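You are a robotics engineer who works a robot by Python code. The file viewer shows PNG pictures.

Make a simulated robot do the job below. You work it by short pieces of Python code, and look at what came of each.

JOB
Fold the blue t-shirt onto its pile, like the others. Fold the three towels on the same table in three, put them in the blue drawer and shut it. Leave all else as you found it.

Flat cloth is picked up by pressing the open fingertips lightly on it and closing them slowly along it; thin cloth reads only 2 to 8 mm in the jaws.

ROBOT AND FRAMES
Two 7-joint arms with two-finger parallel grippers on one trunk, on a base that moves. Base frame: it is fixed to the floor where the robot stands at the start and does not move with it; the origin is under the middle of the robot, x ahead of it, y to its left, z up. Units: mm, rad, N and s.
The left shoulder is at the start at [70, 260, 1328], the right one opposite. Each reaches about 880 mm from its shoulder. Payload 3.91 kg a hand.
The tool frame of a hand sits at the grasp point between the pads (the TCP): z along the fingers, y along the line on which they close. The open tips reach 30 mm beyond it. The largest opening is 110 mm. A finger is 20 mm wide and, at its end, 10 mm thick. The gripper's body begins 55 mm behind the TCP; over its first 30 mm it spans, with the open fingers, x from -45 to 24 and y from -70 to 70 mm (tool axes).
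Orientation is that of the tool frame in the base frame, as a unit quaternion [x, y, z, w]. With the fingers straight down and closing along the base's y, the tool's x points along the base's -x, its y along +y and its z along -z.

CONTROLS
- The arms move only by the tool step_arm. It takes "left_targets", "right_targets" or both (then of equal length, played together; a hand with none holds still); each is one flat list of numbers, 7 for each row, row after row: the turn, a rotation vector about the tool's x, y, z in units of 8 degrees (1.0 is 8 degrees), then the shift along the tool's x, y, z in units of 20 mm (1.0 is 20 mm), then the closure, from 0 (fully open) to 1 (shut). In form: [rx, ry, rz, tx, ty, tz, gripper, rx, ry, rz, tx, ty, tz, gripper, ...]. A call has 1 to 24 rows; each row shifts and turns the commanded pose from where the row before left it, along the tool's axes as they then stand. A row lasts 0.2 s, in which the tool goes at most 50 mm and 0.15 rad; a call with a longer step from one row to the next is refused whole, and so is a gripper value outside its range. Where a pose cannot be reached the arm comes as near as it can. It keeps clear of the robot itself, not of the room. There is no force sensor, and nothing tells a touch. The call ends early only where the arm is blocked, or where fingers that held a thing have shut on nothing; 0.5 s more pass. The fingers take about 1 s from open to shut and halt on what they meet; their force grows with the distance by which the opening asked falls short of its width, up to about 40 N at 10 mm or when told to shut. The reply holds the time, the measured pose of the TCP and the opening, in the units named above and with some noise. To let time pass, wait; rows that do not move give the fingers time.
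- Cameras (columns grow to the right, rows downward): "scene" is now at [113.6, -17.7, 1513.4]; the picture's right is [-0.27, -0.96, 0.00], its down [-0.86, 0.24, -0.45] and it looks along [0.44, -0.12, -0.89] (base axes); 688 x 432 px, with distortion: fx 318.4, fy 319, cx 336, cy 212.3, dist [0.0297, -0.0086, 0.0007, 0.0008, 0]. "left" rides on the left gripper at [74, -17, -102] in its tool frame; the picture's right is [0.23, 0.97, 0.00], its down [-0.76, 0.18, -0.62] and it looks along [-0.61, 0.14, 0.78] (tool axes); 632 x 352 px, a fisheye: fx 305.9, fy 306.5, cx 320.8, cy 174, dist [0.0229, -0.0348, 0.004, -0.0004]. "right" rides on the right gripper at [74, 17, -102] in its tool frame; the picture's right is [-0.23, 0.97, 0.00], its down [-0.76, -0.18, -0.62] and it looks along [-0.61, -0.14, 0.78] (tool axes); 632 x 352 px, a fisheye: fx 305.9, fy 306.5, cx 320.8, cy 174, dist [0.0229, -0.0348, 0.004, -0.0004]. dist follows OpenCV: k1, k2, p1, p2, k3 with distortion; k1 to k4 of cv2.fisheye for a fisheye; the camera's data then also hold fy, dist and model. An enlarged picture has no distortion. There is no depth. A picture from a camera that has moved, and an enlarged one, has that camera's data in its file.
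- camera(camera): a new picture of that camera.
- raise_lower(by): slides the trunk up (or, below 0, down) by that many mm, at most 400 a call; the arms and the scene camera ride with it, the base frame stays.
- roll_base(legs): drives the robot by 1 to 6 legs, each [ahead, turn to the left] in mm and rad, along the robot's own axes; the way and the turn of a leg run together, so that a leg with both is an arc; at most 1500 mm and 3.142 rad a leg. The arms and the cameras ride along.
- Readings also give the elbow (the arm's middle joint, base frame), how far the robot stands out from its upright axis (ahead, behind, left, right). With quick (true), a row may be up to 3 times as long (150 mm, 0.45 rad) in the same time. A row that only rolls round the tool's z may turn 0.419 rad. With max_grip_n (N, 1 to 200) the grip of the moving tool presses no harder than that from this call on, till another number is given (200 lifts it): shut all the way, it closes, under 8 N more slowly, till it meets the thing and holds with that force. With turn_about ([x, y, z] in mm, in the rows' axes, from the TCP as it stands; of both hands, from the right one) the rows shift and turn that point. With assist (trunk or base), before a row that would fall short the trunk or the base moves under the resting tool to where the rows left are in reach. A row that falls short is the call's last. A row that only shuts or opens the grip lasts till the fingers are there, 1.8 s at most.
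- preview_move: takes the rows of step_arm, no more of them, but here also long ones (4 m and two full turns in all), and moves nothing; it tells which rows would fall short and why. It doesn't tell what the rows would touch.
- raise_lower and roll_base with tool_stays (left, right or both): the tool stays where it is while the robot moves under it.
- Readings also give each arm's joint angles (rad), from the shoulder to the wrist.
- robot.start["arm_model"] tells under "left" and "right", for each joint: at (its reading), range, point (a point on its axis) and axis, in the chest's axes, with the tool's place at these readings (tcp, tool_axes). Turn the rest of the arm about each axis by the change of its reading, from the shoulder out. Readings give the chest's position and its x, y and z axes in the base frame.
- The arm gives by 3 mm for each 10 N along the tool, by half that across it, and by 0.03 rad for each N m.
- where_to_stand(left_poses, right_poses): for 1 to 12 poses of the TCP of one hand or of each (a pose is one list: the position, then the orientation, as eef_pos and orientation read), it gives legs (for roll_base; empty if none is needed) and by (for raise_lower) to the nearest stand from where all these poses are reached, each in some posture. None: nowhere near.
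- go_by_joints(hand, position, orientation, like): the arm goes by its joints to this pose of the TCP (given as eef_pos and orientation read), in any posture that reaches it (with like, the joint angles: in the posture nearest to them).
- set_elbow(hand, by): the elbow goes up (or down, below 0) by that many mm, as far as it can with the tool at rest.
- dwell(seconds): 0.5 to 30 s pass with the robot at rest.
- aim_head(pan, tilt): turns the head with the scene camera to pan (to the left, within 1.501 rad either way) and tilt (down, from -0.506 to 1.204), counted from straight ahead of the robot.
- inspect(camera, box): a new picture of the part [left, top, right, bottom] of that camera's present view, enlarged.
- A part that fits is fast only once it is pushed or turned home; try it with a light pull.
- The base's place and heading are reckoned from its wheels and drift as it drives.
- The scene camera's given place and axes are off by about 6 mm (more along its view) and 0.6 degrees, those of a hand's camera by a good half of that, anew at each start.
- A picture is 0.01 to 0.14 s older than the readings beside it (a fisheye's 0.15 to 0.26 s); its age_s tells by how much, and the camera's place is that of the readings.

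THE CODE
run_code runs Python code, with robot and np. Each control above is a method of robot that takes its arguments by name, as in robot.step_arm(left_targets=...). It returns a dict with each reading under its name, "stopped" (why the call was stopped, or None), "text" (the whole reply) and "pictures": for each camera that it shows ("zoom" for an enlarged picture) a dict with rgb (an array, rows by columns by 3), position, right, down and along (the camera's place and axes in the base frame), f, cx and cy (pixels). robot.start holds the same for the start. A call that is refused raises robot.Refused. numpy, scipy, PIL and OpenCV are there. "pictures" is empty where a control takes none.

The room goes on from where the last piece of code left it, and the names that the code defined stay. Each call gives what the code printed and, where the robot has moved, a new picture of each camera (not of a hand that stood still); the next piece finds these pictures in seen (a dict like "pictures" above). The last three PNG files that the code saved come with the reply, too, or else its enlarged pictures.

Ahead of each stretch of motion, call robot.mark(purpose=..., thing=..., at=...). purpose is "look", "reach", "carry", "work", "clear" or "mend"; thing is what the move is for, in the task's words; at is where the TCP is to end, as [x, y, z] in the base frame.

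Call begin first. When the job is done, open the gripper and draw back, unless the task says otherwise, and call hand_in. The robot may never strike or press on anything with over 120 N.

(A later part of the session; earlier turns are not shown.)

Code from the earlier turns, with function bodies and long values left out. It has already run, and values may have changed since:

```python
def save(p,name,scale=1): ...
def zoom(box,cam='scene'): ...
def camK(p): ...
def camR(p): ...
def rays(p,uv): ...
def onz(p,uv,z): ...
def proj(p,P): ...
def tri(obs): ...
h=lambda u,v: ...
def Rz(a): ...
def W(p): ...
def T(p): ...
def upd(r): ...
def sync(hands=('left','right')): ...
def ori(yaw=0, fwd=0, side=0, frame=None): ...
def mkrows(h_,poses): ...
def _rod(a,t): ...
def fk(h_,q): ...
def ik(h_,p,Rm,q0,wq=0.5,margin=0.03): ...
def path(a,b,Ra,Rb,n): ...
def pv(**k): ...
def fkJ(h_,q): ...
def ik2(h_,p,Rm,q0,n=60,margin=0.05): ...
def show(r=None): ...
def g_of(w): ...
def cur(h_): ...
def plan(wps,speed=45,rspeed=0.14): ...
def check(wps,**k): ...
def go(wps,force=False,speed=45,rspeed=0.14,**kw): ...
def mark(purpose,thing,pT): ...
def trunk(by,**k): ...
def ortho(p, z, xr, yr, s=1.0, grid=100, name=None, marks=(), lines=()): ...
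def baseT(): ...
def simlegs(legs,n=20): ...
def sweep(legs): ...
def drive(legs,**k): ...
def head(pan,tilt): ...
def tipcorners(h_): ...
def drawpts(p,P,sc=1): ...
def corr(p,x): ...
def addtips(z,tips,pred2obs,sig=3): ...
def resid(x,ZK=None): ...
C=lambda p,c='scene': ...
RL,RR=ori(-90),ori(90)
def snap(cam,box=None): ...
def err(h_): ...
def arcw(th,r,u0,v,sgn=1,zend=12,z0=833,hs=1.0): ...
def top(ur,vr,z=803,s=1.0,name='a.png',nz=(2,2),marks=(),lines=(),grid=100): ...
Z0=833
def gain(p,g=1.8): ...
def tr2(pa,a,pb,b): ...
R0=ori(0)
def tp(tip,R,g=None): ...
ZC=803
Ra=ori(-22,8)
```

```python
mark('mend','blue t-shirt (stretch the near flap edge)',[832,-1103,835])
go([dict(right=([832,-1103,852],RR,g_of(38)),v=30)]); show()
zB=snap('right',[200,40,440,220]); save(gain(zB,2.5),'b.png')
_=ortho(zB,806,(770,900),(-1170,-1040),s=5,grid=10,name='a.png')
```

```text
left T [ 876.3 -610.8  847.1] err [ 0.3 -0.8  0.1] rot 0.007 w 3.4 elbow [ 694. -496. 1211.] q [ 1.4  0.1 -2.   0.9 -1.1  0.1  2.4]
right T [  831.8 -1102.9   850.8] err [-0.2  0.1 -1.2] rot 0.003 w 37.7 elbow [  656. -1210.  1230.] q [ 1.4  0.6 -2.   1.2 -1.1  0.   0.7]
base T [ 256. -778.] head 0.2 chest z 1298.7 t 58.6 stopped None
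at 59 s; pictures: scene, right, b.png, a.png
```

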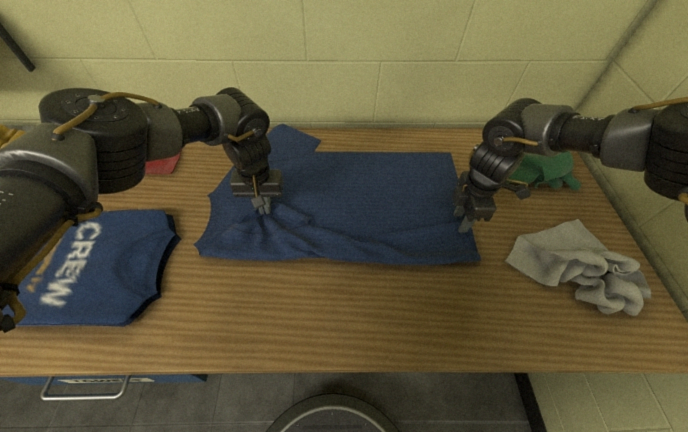

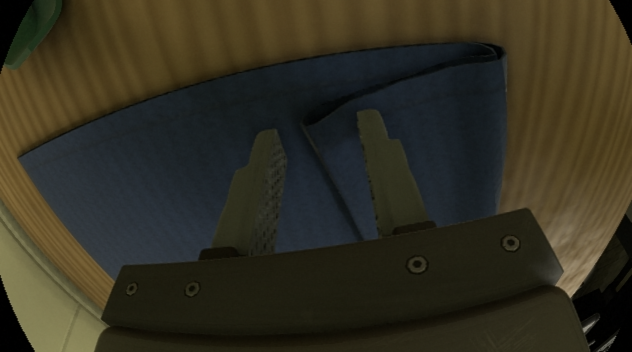

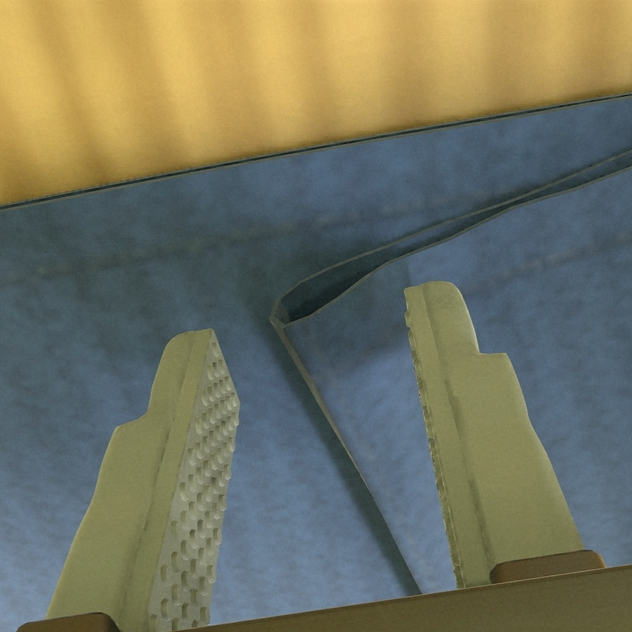

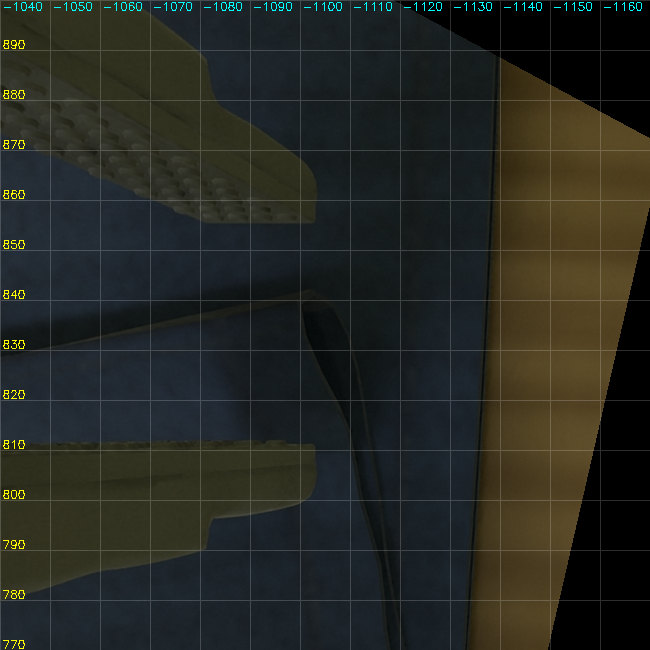

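```python
go([dict(right=([829,-1097,836.5],),v=10),dict(right=([825,-1097,836.5],None,g_of(14)),n=4),dict(right=([822,-1097,836.5],None,1)),dict(right=([820,-1104,848],),n=2)]); show()
zB=snap('right',[200,40,440,220]); save(gain(zB,2.5),'b.png')
```

```text
left T [ 876.4 -610.8  846.9] err [ 0.4 -0.8 -0.1] rot 0.007 w 3.4 elbow [ 694. -496. 1211.] q [ 1.4  0.1 -2.   0.9 -1.1  0.1  2.4]
right T [  819.9 -1103.5   847.1] err [-0.1  0.5 -0.9] rot 0.003 w 2.4 elbow [  651. -1219.  1227.] q [ 1.4  0.6 -1.9  1.3 -1.1 -0.   0.7]
base T [ 256. -778.] head 0.2 chest z 1298.7 t 62.6 stopped None
at 63 s; pictures: scene, right, b.png
```

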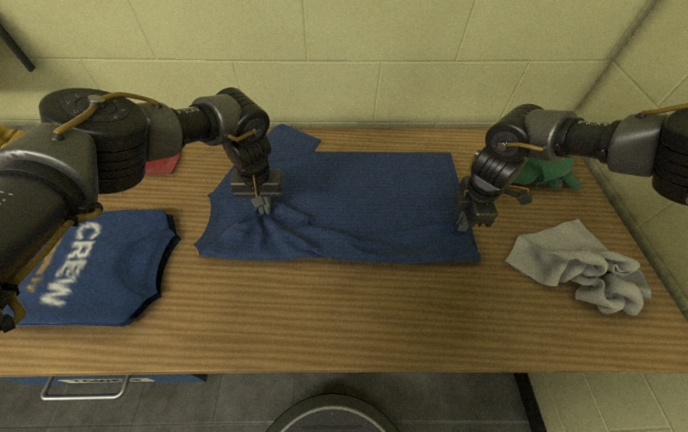

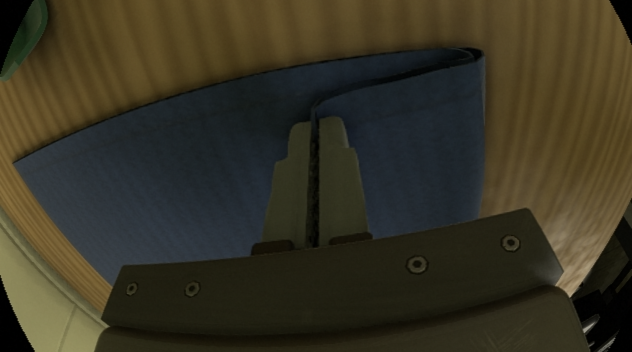

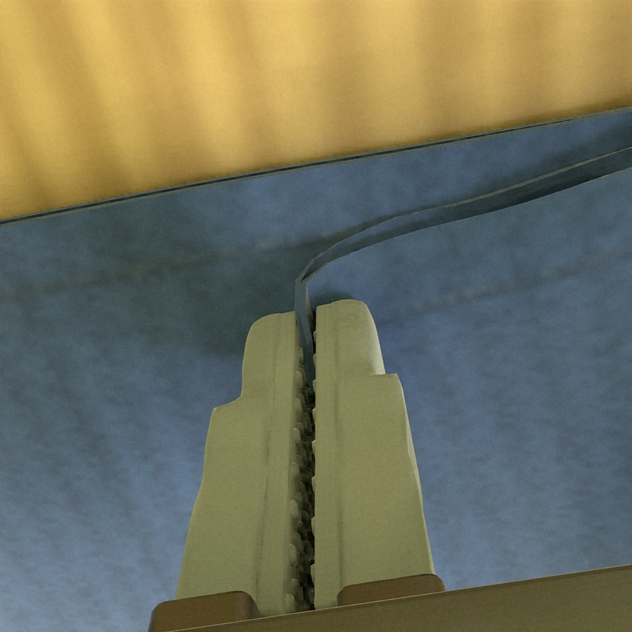

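```python
go([dict(right=([818,-1130,850],),left=([876,-600,850],),v=12)]); show()
ps,_=top((650,1280),(-1200,-380),s=1.3,lines=[[(724,-400),(724,-1200)]])
```

```text
left T [ 877.  -600.9  850.1] err [ 1.  -0.9  0.1] rot 0.006 w 3.4 elbow [ 694. -486. 1214.] q [ 1.4  0.2 -2.   0.9 -1.1  0.1  2.4]
right T [  818.  -1129.8   849.1] err [-0.   0.2 -0.9] rot 0.001 w 2.4 elbow [  643. -1235.  1233.] q [ 1.4  0.6 -2.   1.3 -1.   0.   0.7]
base T [ 256. -778.] head 0.2 chest z 1298.9 t 63.7 stopped None
at 64 s; pictures: scene, right, left, a.png
```

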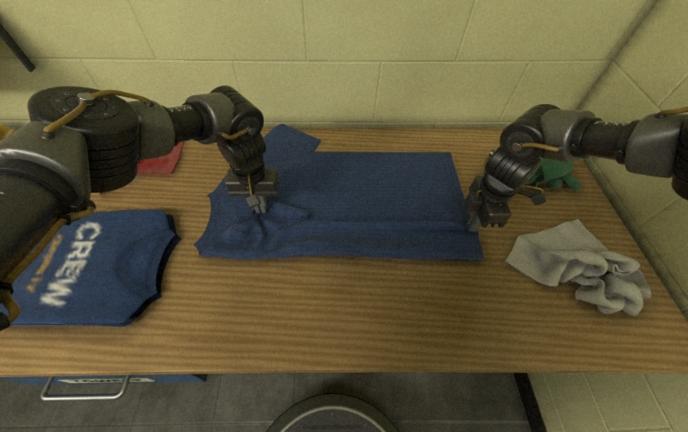

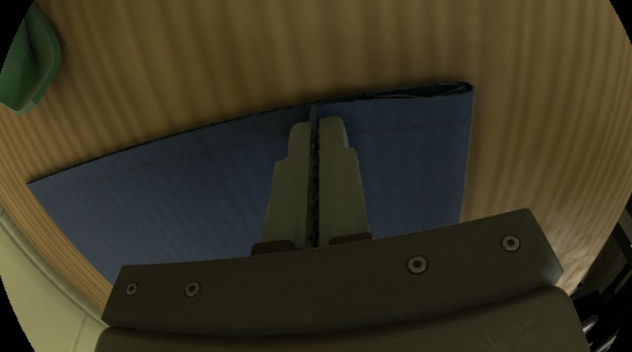

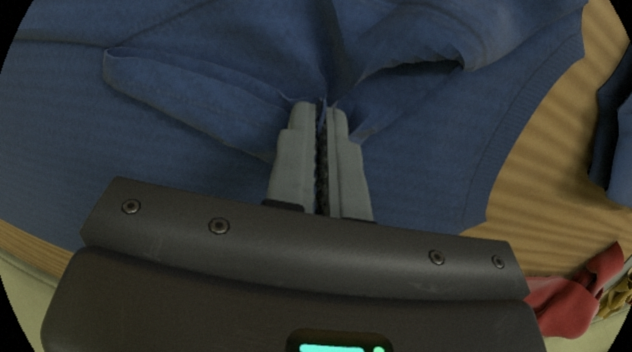

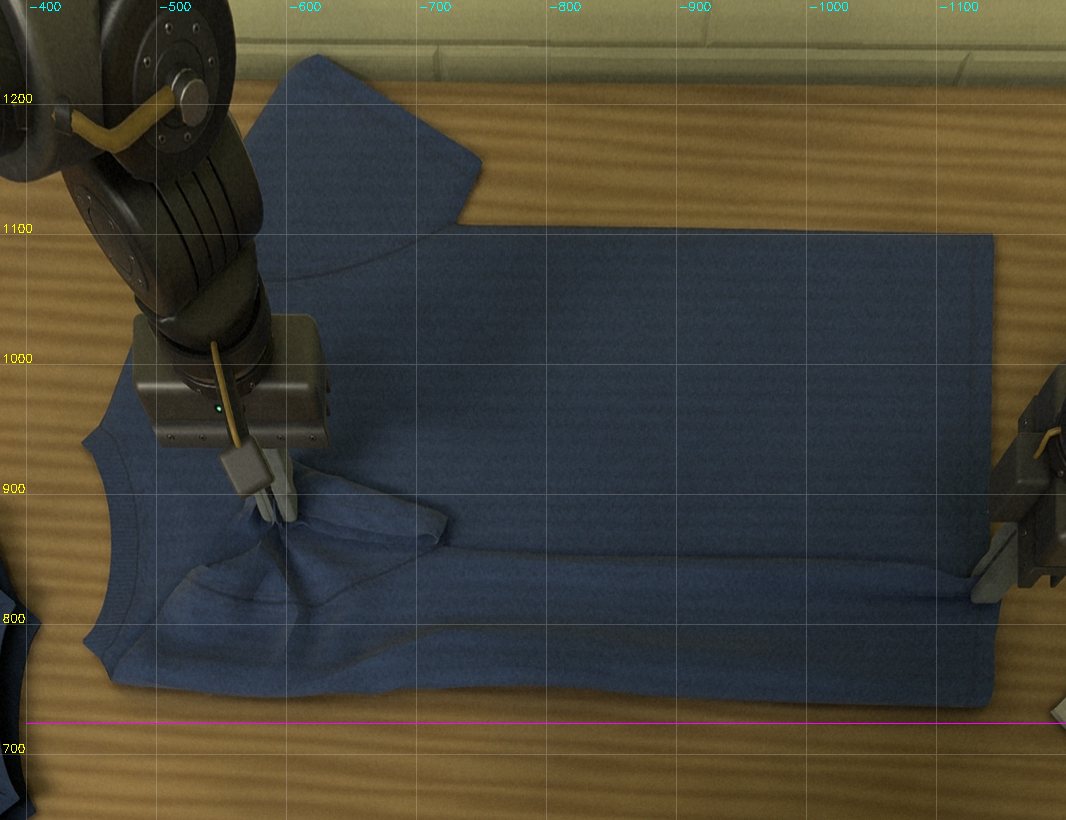

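```python
show()
mark('clear','blue t-shirt',[890,-600,900])
go([dict(right=([826,-1130,846],None,g_of(36)),left=([878,-600,846],None,g_of(40)),n=2),dict(right=([835,-1128,900],None,g_of(38)),left=([880,-600,900],None,g_of(50)),n=2)]); show()
ps,_=top((650,1280),(-1200,-380),s=1.3,lines=[[(745,-400),(745,-1200)],[(1012,-400),(1012,-1200)]])
```

```text
left T [ 877.  -600.9  850.1] err [ 1.  -0.9  0.1] rot 0.006 w 3.4 elbow [ 694. -486. 1214.] q [ 1.4  0.2 -2.   0.9 -1.1  0.1  2.4]
right T [  818.  -1129.8   849.1] err [-0.   0.2 -0.9] rot 0.001 w 2.4 elbow [  643. -1235.  1233.] q [ 1.4  0.6 -2.   1.3 -1.   0.   0.7]
base T [ 256. -778.] head 0.2 chest z 1298.9 t 63.7 stopped None
left T [ 881.  -600.7  900. ] err [ 1.  -0.7  0. ] rot 0.005 w 49.6 elbow [ 699. -473. 1245.] q [ 1.4  0.2 -1.9  1.  -1.2  0.1  2.4]
right T [  834.7 -1128.2   899. ] err [-0.3 -0.2 -1. ] rot 0.003 w 36.4 elbow [  648. -1234.  1262.] q [ 1.5  0.6 -2.   1.3 -1.1  0.1  0.7]
base T [ 256. -778.] head 0.2 chest z 1298.9 t 65.7 stopped None
at 66 s; pictures: scene, right, left, a.png
```

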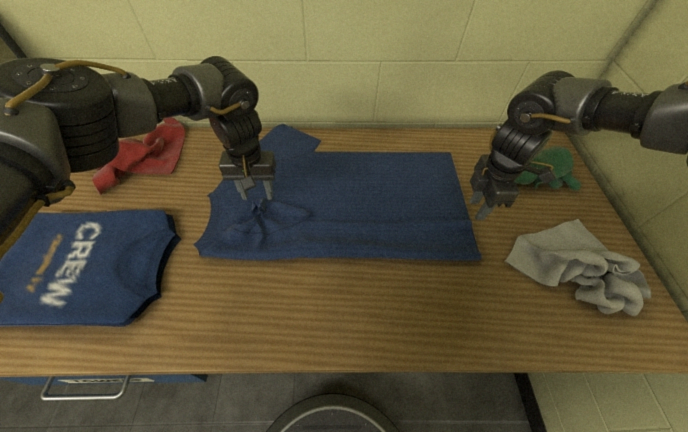

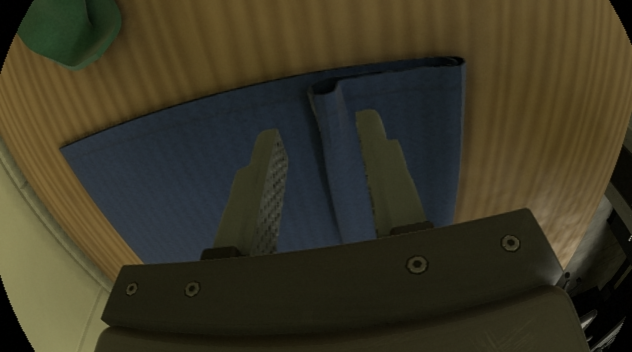

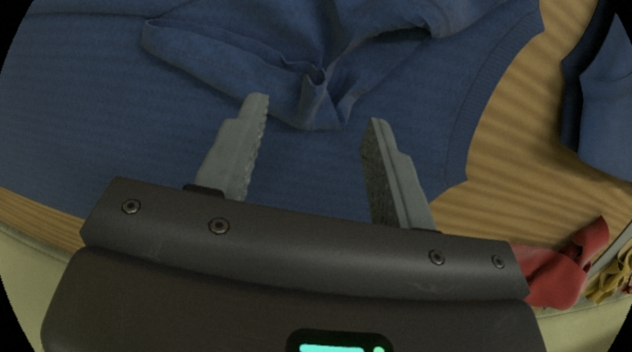

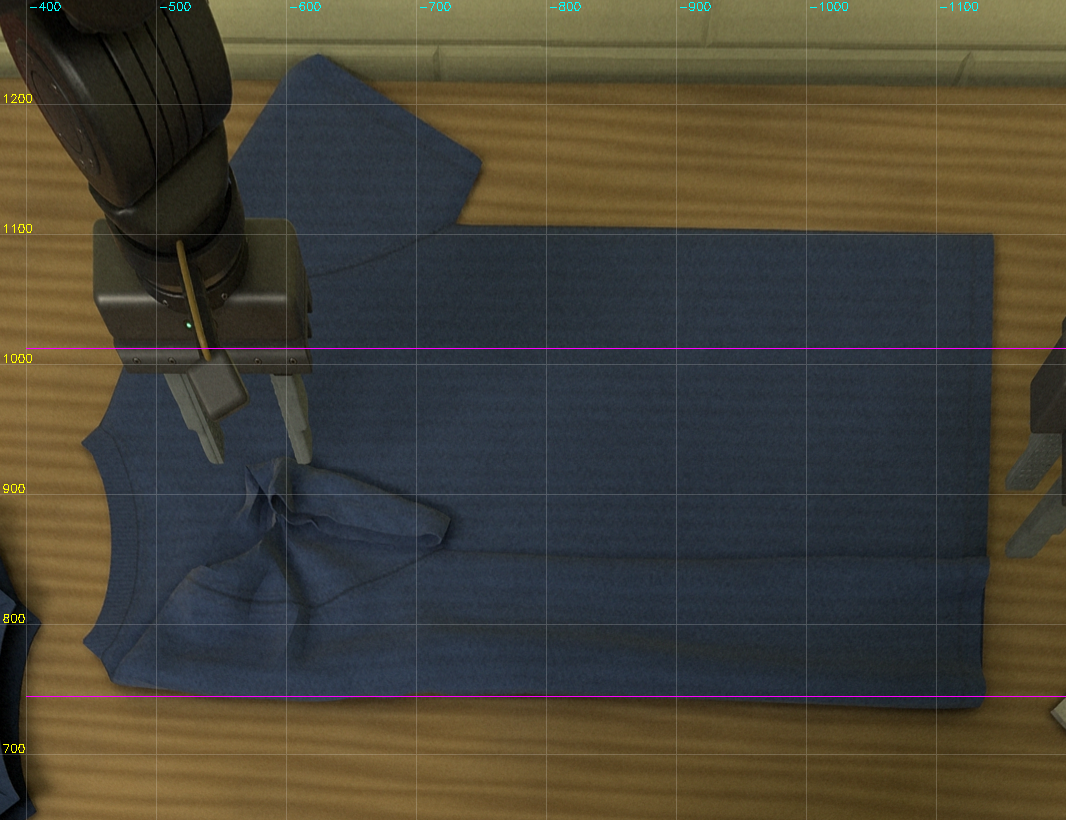

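```python
mark('reach','blue t-shirt (far sleeve and hem)',[1185,-605,835])
drive([(205,0)]); show()
ps,_=top((950,1280),(-1200,-450),s=1.6,grid=50)
save(gain(zoom([210,110,340,200])),'b.png',1.3)
```

```text
left T [1085.3 -601.7  898.2] err [0. 0. 0.] rot 0.000 w 49.6 elbow [ 901. -474. 1245.] q [ 1.4  0.2 -1.9  1.  -1.2  0.1  2.4]
right T [ 1039.7 -1129.1   897.4] err [0. 0. 0.] rot 0.000 w 36.4 elbow [  852. -1235.  1262.] q [ 1.5  0.6 -2.   1.3 -1.1  0.1  0.7]
base T [ 458. -783.] head -0.0 chest z 1298.8 t 67.8 stopped None
at 68 s; pictures: scene, right, left, a.png, b.png
```

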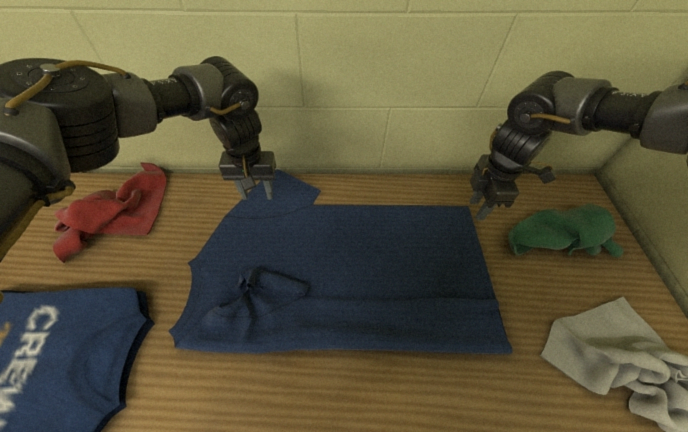

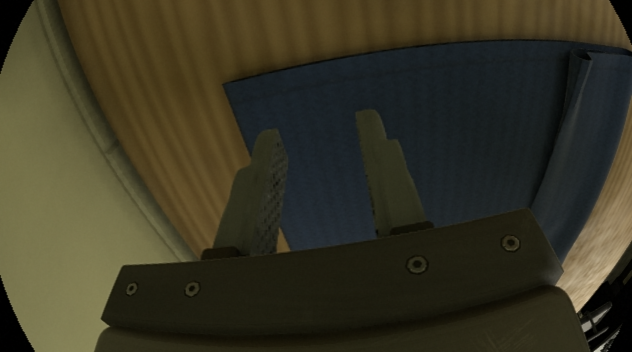

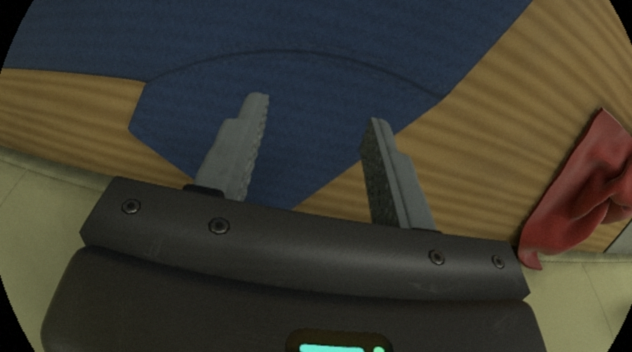

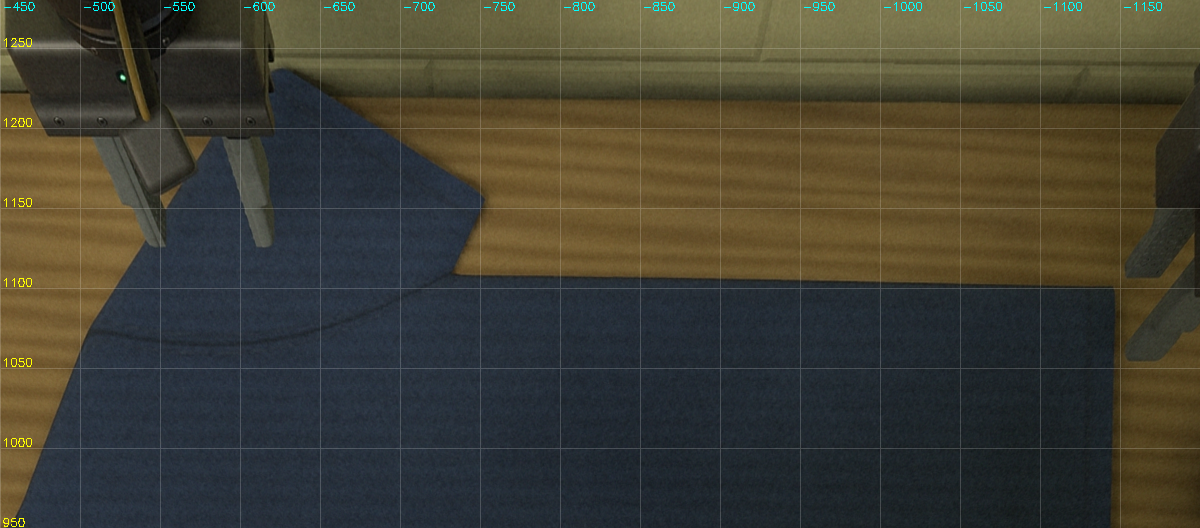

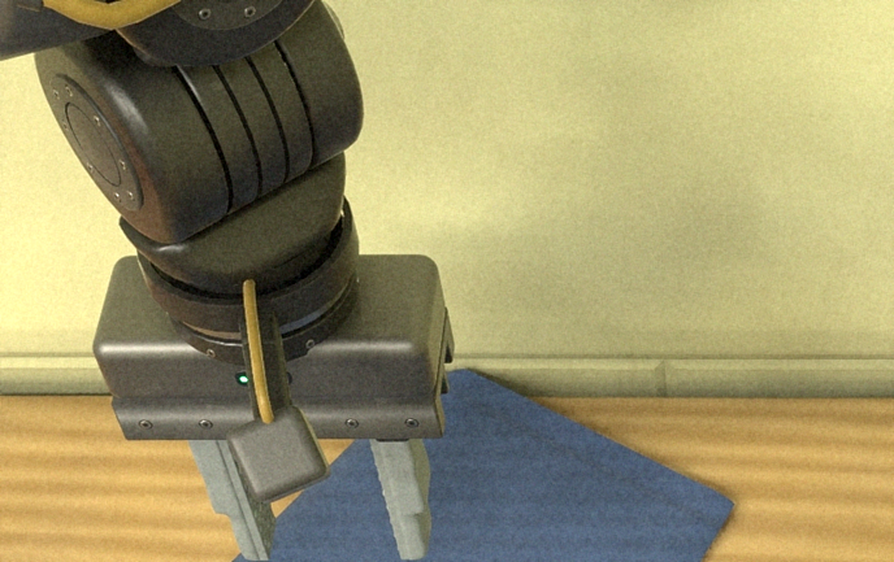

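```python
def low(pt,R,g=None,w=0):
    """TCP pose so that the lowest edge of the fingertips is at pt (table frame)"""
    zz=T(R.apply([0,0,1])); xx=T(R.apply([1,0,0]))
    off=30*zz+(-10*np.sign(xx[2])*xx if abs(xx[2])>0.05 else 0)
    return (np.array(pt,float)-off,R,g)
Rf=ori(0,30)
wp=[dict(left=low([1190,-618,850],Rf,g_of(56)),right=([1085,-1129,865],RR,g_of(40))),dict(left=low([1208,-618,815],Rf),right=([1086,-1129,846],),v=15)]
print(check(wp))
go(wp); show()
zB=snap('right',[200,40,440,220]); _=ortho(zB,803,(1030,1160),(-1180,-1050),s=5,grid=10,name='a.png')
zB=snap('left',[200,20,460,210]); save(gain(zB),'b.png')
```

```text
(7, 'every row is in reach')
left T [1199.5 -618.5  847.6] err [-2.1 -0.5  1.6] rot 0.005 w 55.8 elbow [ 890. -508. 1187.] q [ 1.3  0.1 -2.   0.7 -0.7 -0.2  2.3]
right T [ 1083.9 -1129.1   847.7] err [-2.1 -0.1  1.7] rot 0.003 w 39.4 elbow [  875. -1173.  1220.] q [ 1.4  0.4 -2.   0.9 -1.1  0.2  0.5]
base T [ 458. -783.] head -0.0 chest z 1298.6 t 69.6 stopped None
at 70 s; pictures: scene, right, left, a.png, b.png
```

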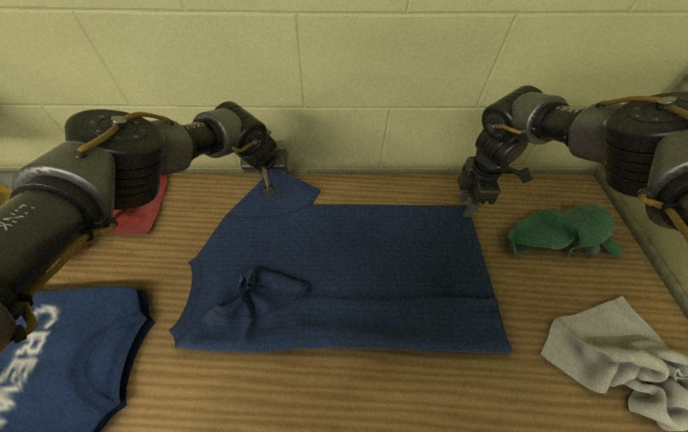

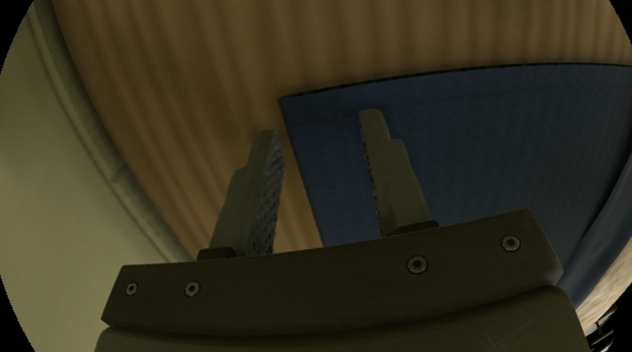

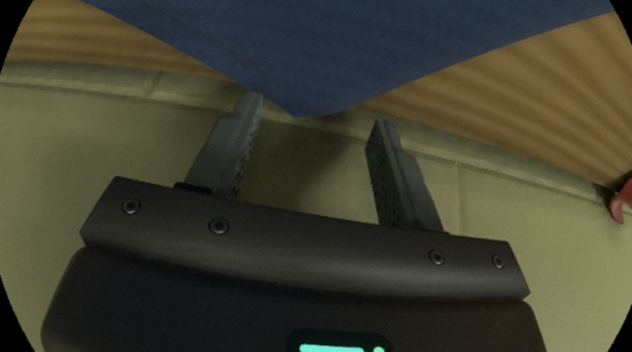

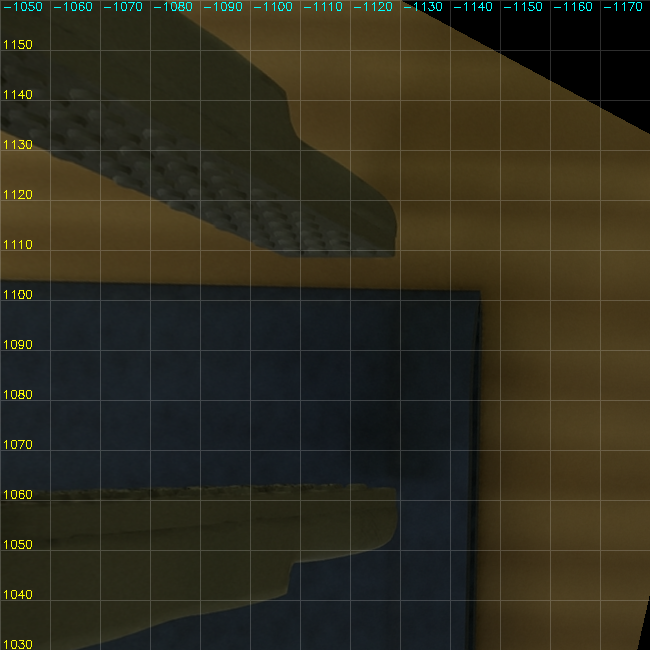

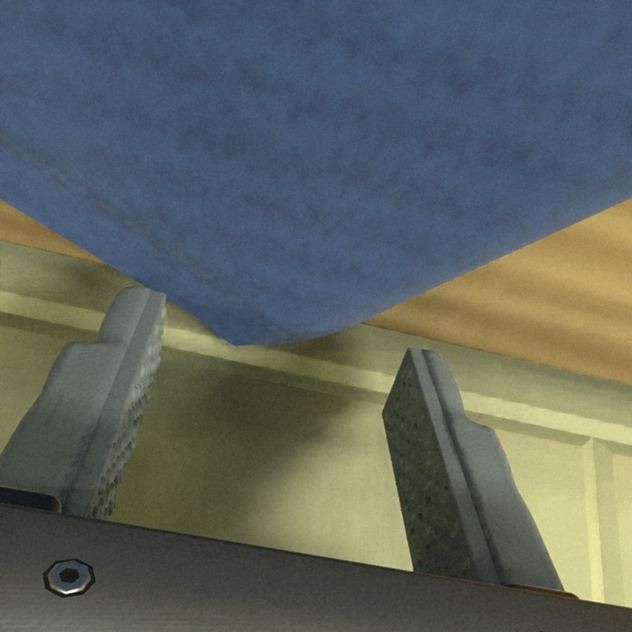

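```python
sync()
_=ortho(zB,803,(1160,1260),(-700,-560),s=5,grid=10,name='a.png')
print(T(tipcorners('left')))
```

```text
[[1223.2 -646.2  826.5]
 [1205.9 -646.2  816.5]
 [1205.9 -656.2  816.5]
 [1223.3 -656.2  826.4]
 [1223.1 -590.4  826.7]
 [1205.7 -590.4  816.7]
 [1205.7 -580.4  816.7]
 [1223.  -580.4  826.7]]
at 70 s; pictures: a.png
```

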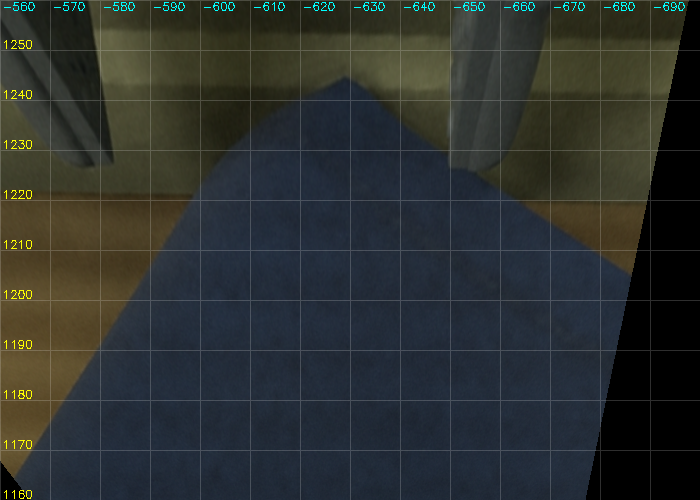

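```python
mark('work','blue t-shirt (pinch far side)',[1205,-618,832])
go([dict(left=low([1212,-616,801.8],Rf),right=([1087,-1132,832],),v=8),dict(left=(None,),right=(None,))],force=True); show()
go([dict(left=low([1212,-618,801.8],Rf,g_of(15)),right=([1076,-1132,832],None,g_of(14)),n=6),dict(left=(None,None,1),right=([1072,-1132,832],None,1)),dict(left=(None,),right=(None,),n=2)],force=True); show()
save(gain(snap('left',[200,20,460,210])),'a.png');save(gain(snap('right',[200,40,440,220]),2.5),'b.png')
```

```text
left T [1205.7 -615.8  833.5] err [0.  0.2 0.7] rot 0.009 w 55.8 elbow [ 885. -523. 1172.] q [ 1.3  0.1 -2.   0.6 -0.7 -0.1  2.2]
right T [ 1086.6 -1132.    832.7] err [-0.4  0.   0.7] rot 0.000 w 39.4 elbow [  876. -1161.  1207.] q [ 1.4  0.4 -2.   0.8 -1.   0.2  0.5]
base T [ 458. -783.] head -0.0 chest z 1298.6 t 70.8 stopped None
left T [1205.5 -618.   833.4] err [-0.1  0.   0.6] rot 0.013 w 3.4 elbow [ 886. -521. 1172.] q [ 1.3  0.1 -2.   0.6 -0.6 -0.2  2.2]
right T [ 1071.7 -1132.    832.9] err [-0.3 -0.   0.9] rot 0.004 w 4.1 elbow [  869. -1182.  1212.] q [ 1.4  0.5 -2.   0.9 -1.   0.1  0.5]
base T [ 458. -783.] head -0.0 chest z 1298.6 t 72.7 stopped None
at 73 s; pictures: scene, right, left, a.png, b.png
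```

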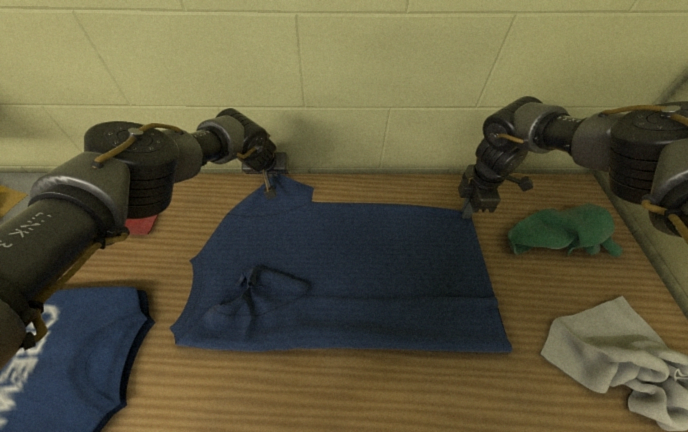

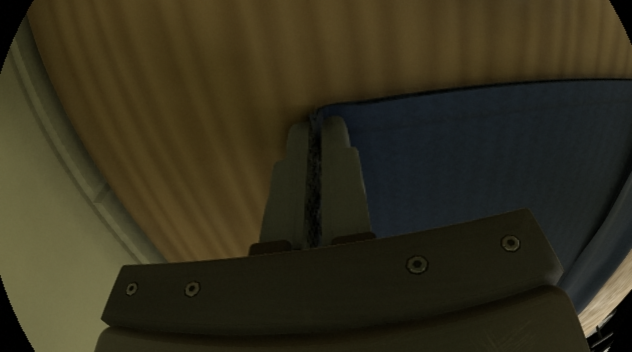

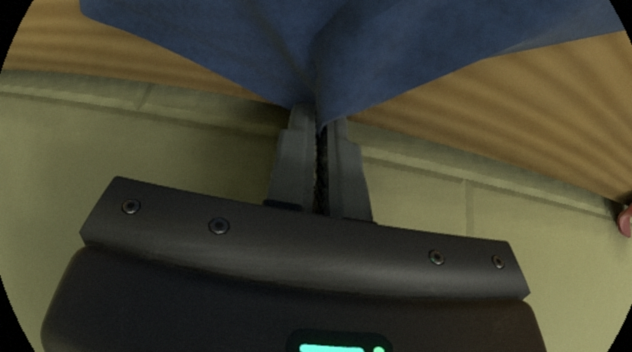

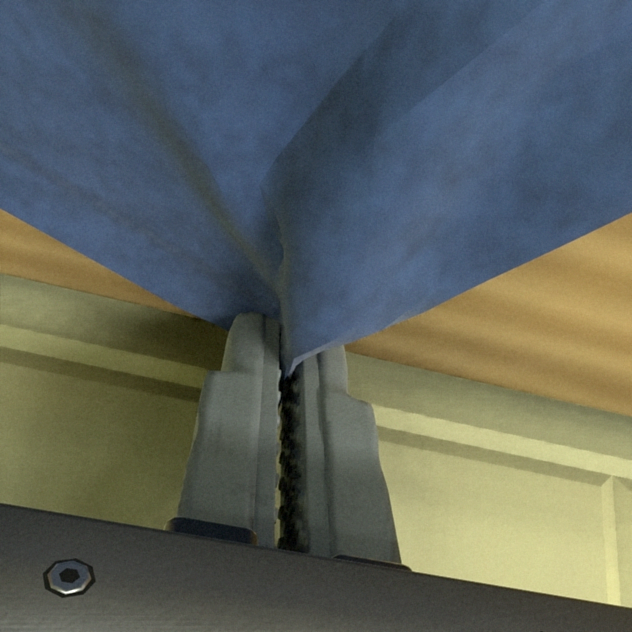

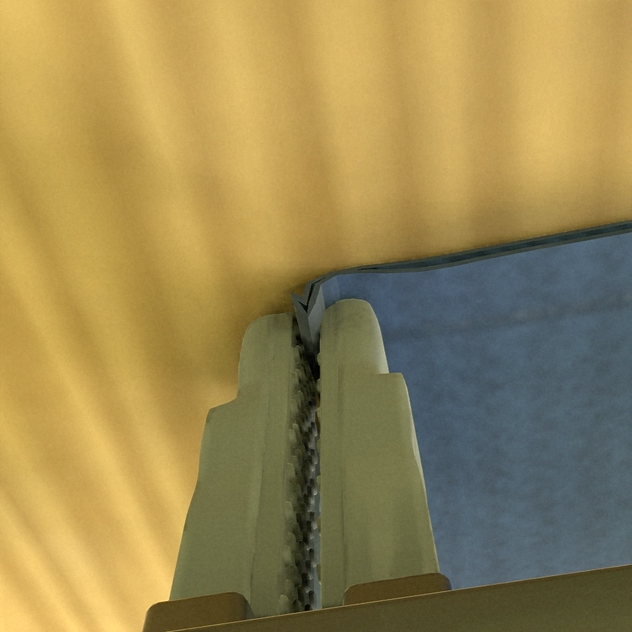

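```python
mark('work','blue t-shirt (fold far side in)',[825,-626,850])
def mid(pt,R): return tp(pt,R)
wp=[dict(left=low([1190,-619,ZC+28],Rf),right=([1066,-1132,Z0+10],),n=2),
    dict(left=low([1012,-624,ZC+192],ori(-8,22)),right=([1011,-1133,Z0+58],),v=32),
    dict(left=low([915,-626,ZC+106],ori(-15,16)),right=([981,-1133,Z0+35],),v=32),
    dict(left=low([832,-626,ZC+24],ori(-22,10)),right=([954,-1133,Z0+10],),v=30)]
print(check(wp)); go(wp); show()
ps,_=top((650,1100),(-1200,-380),s=1.3,lines=[[(745,-400),(745,-1200)],[(1012,-400),(1012,-1200)]])
```

```text
(18, 'every row is in reach')
left T [ 835.8 -627.9  857.1] err [-0.1  1.8 -1.1] rot 0.009 w 3.4 elbow [ 882. -423. 1203.] q [ 1.4  0.3 -2.   2.1 -1.2 -0.6  3. ]
right T [  953.6 -1132.9   843.7] err [-0.4  0.1  0.7] rot 0.003 w 4.1 elbow [  815. -1279.  1229.] q [ 1.4  0.8 -1.9  1.6 -1.1 -0.1  0.8]
base T [ 458. -783.] head -0.0 chest z 1298.6 t 76.8 stopped None
at 80 s; pictures: scene, right, left, a.png
```

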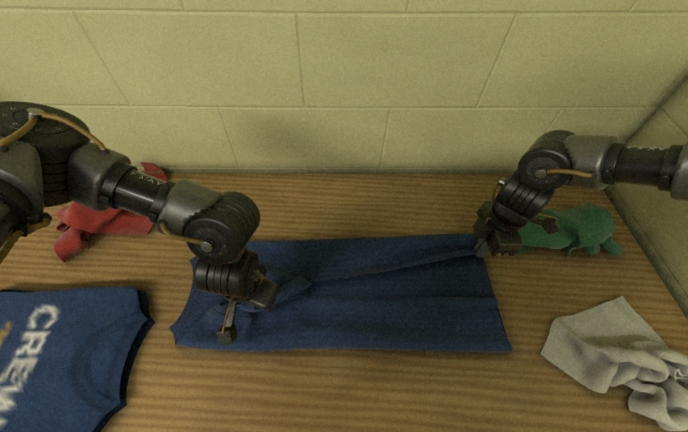

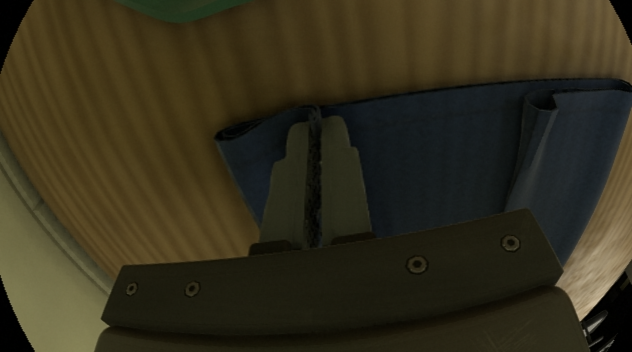

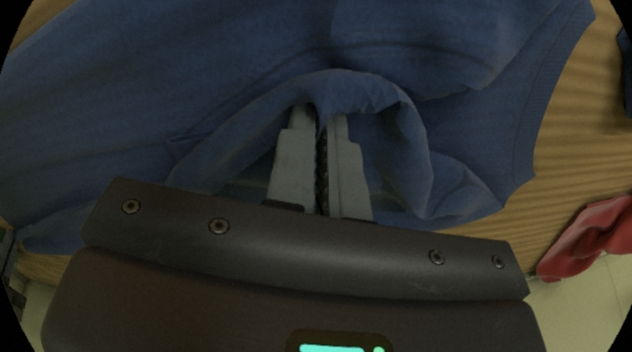

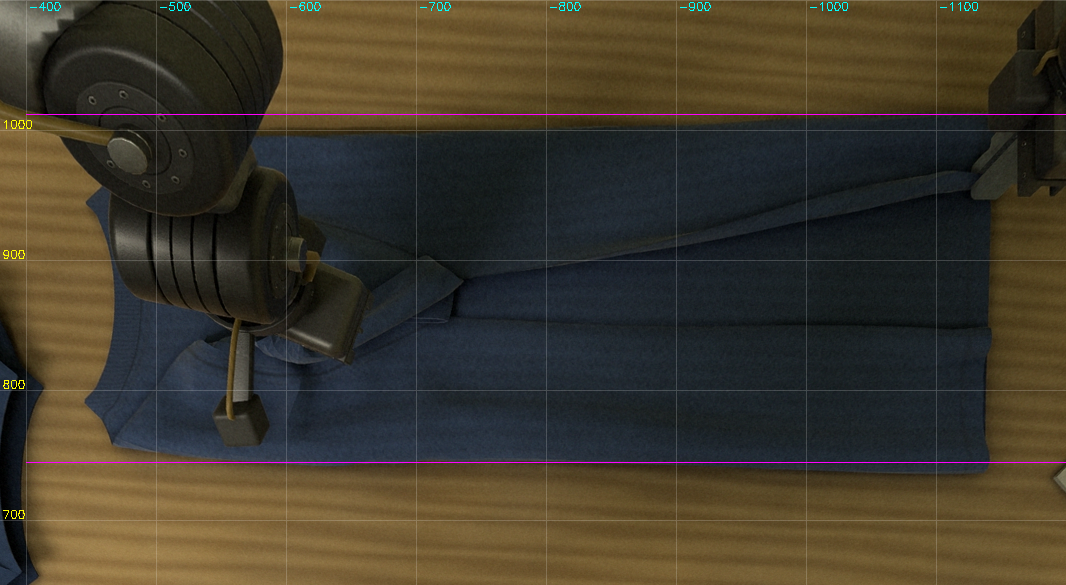

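```python
mark('clear','blue t-shirt',[830,-560,950])
go([dict(left=low([826,-626,ZC+22],ori(-24,10),g_of(40)),right=([940,-1133,Z0+10],None,g_of(36)),n=2),
    dict(left=low([822,-620,ZC+70],ori(-35,8),g_of(44)),right=([932,-1133,Z0+65],None,g_of(40)),n=2),
    dict(left=([830,-420,960],ori(-70,0),g_of(44)),right=([930,-1100,960],None,g_of(44)))]); show()
ps,_=top((650,1100),(-1200,-380),s=1.3,lines=[[(745,-400),(745,-1200)],[(1012,-400),(1012,-1200)]])
save(gain(zoom([160,220,350,360])),'b.png',1.5)
```

```text
left T [ 830.2 -416.8  958. ] err [ 0.2  3.2 -2. ] rot 0.014 w 43.9 elbow [ 752. -214. 1317.] q [ 1.7  1.  -2.1  2.3 -1.2 -0.2  1.5]
right T [  928.8 -1099.8   960. ] err [-1.2  0.2  0. ] rot 0.003 w 43.9 elbow [  816. -1288.  1306.] q [ 1.6  0.8 -2.   1.9 -1.2 -0.1  1.1]
base T [ 458. -783.] head -0.0 chest z 1296.3 t 83.4 stopped None
at 83 s; pictures: scene, right, left, a.png, b.png
```

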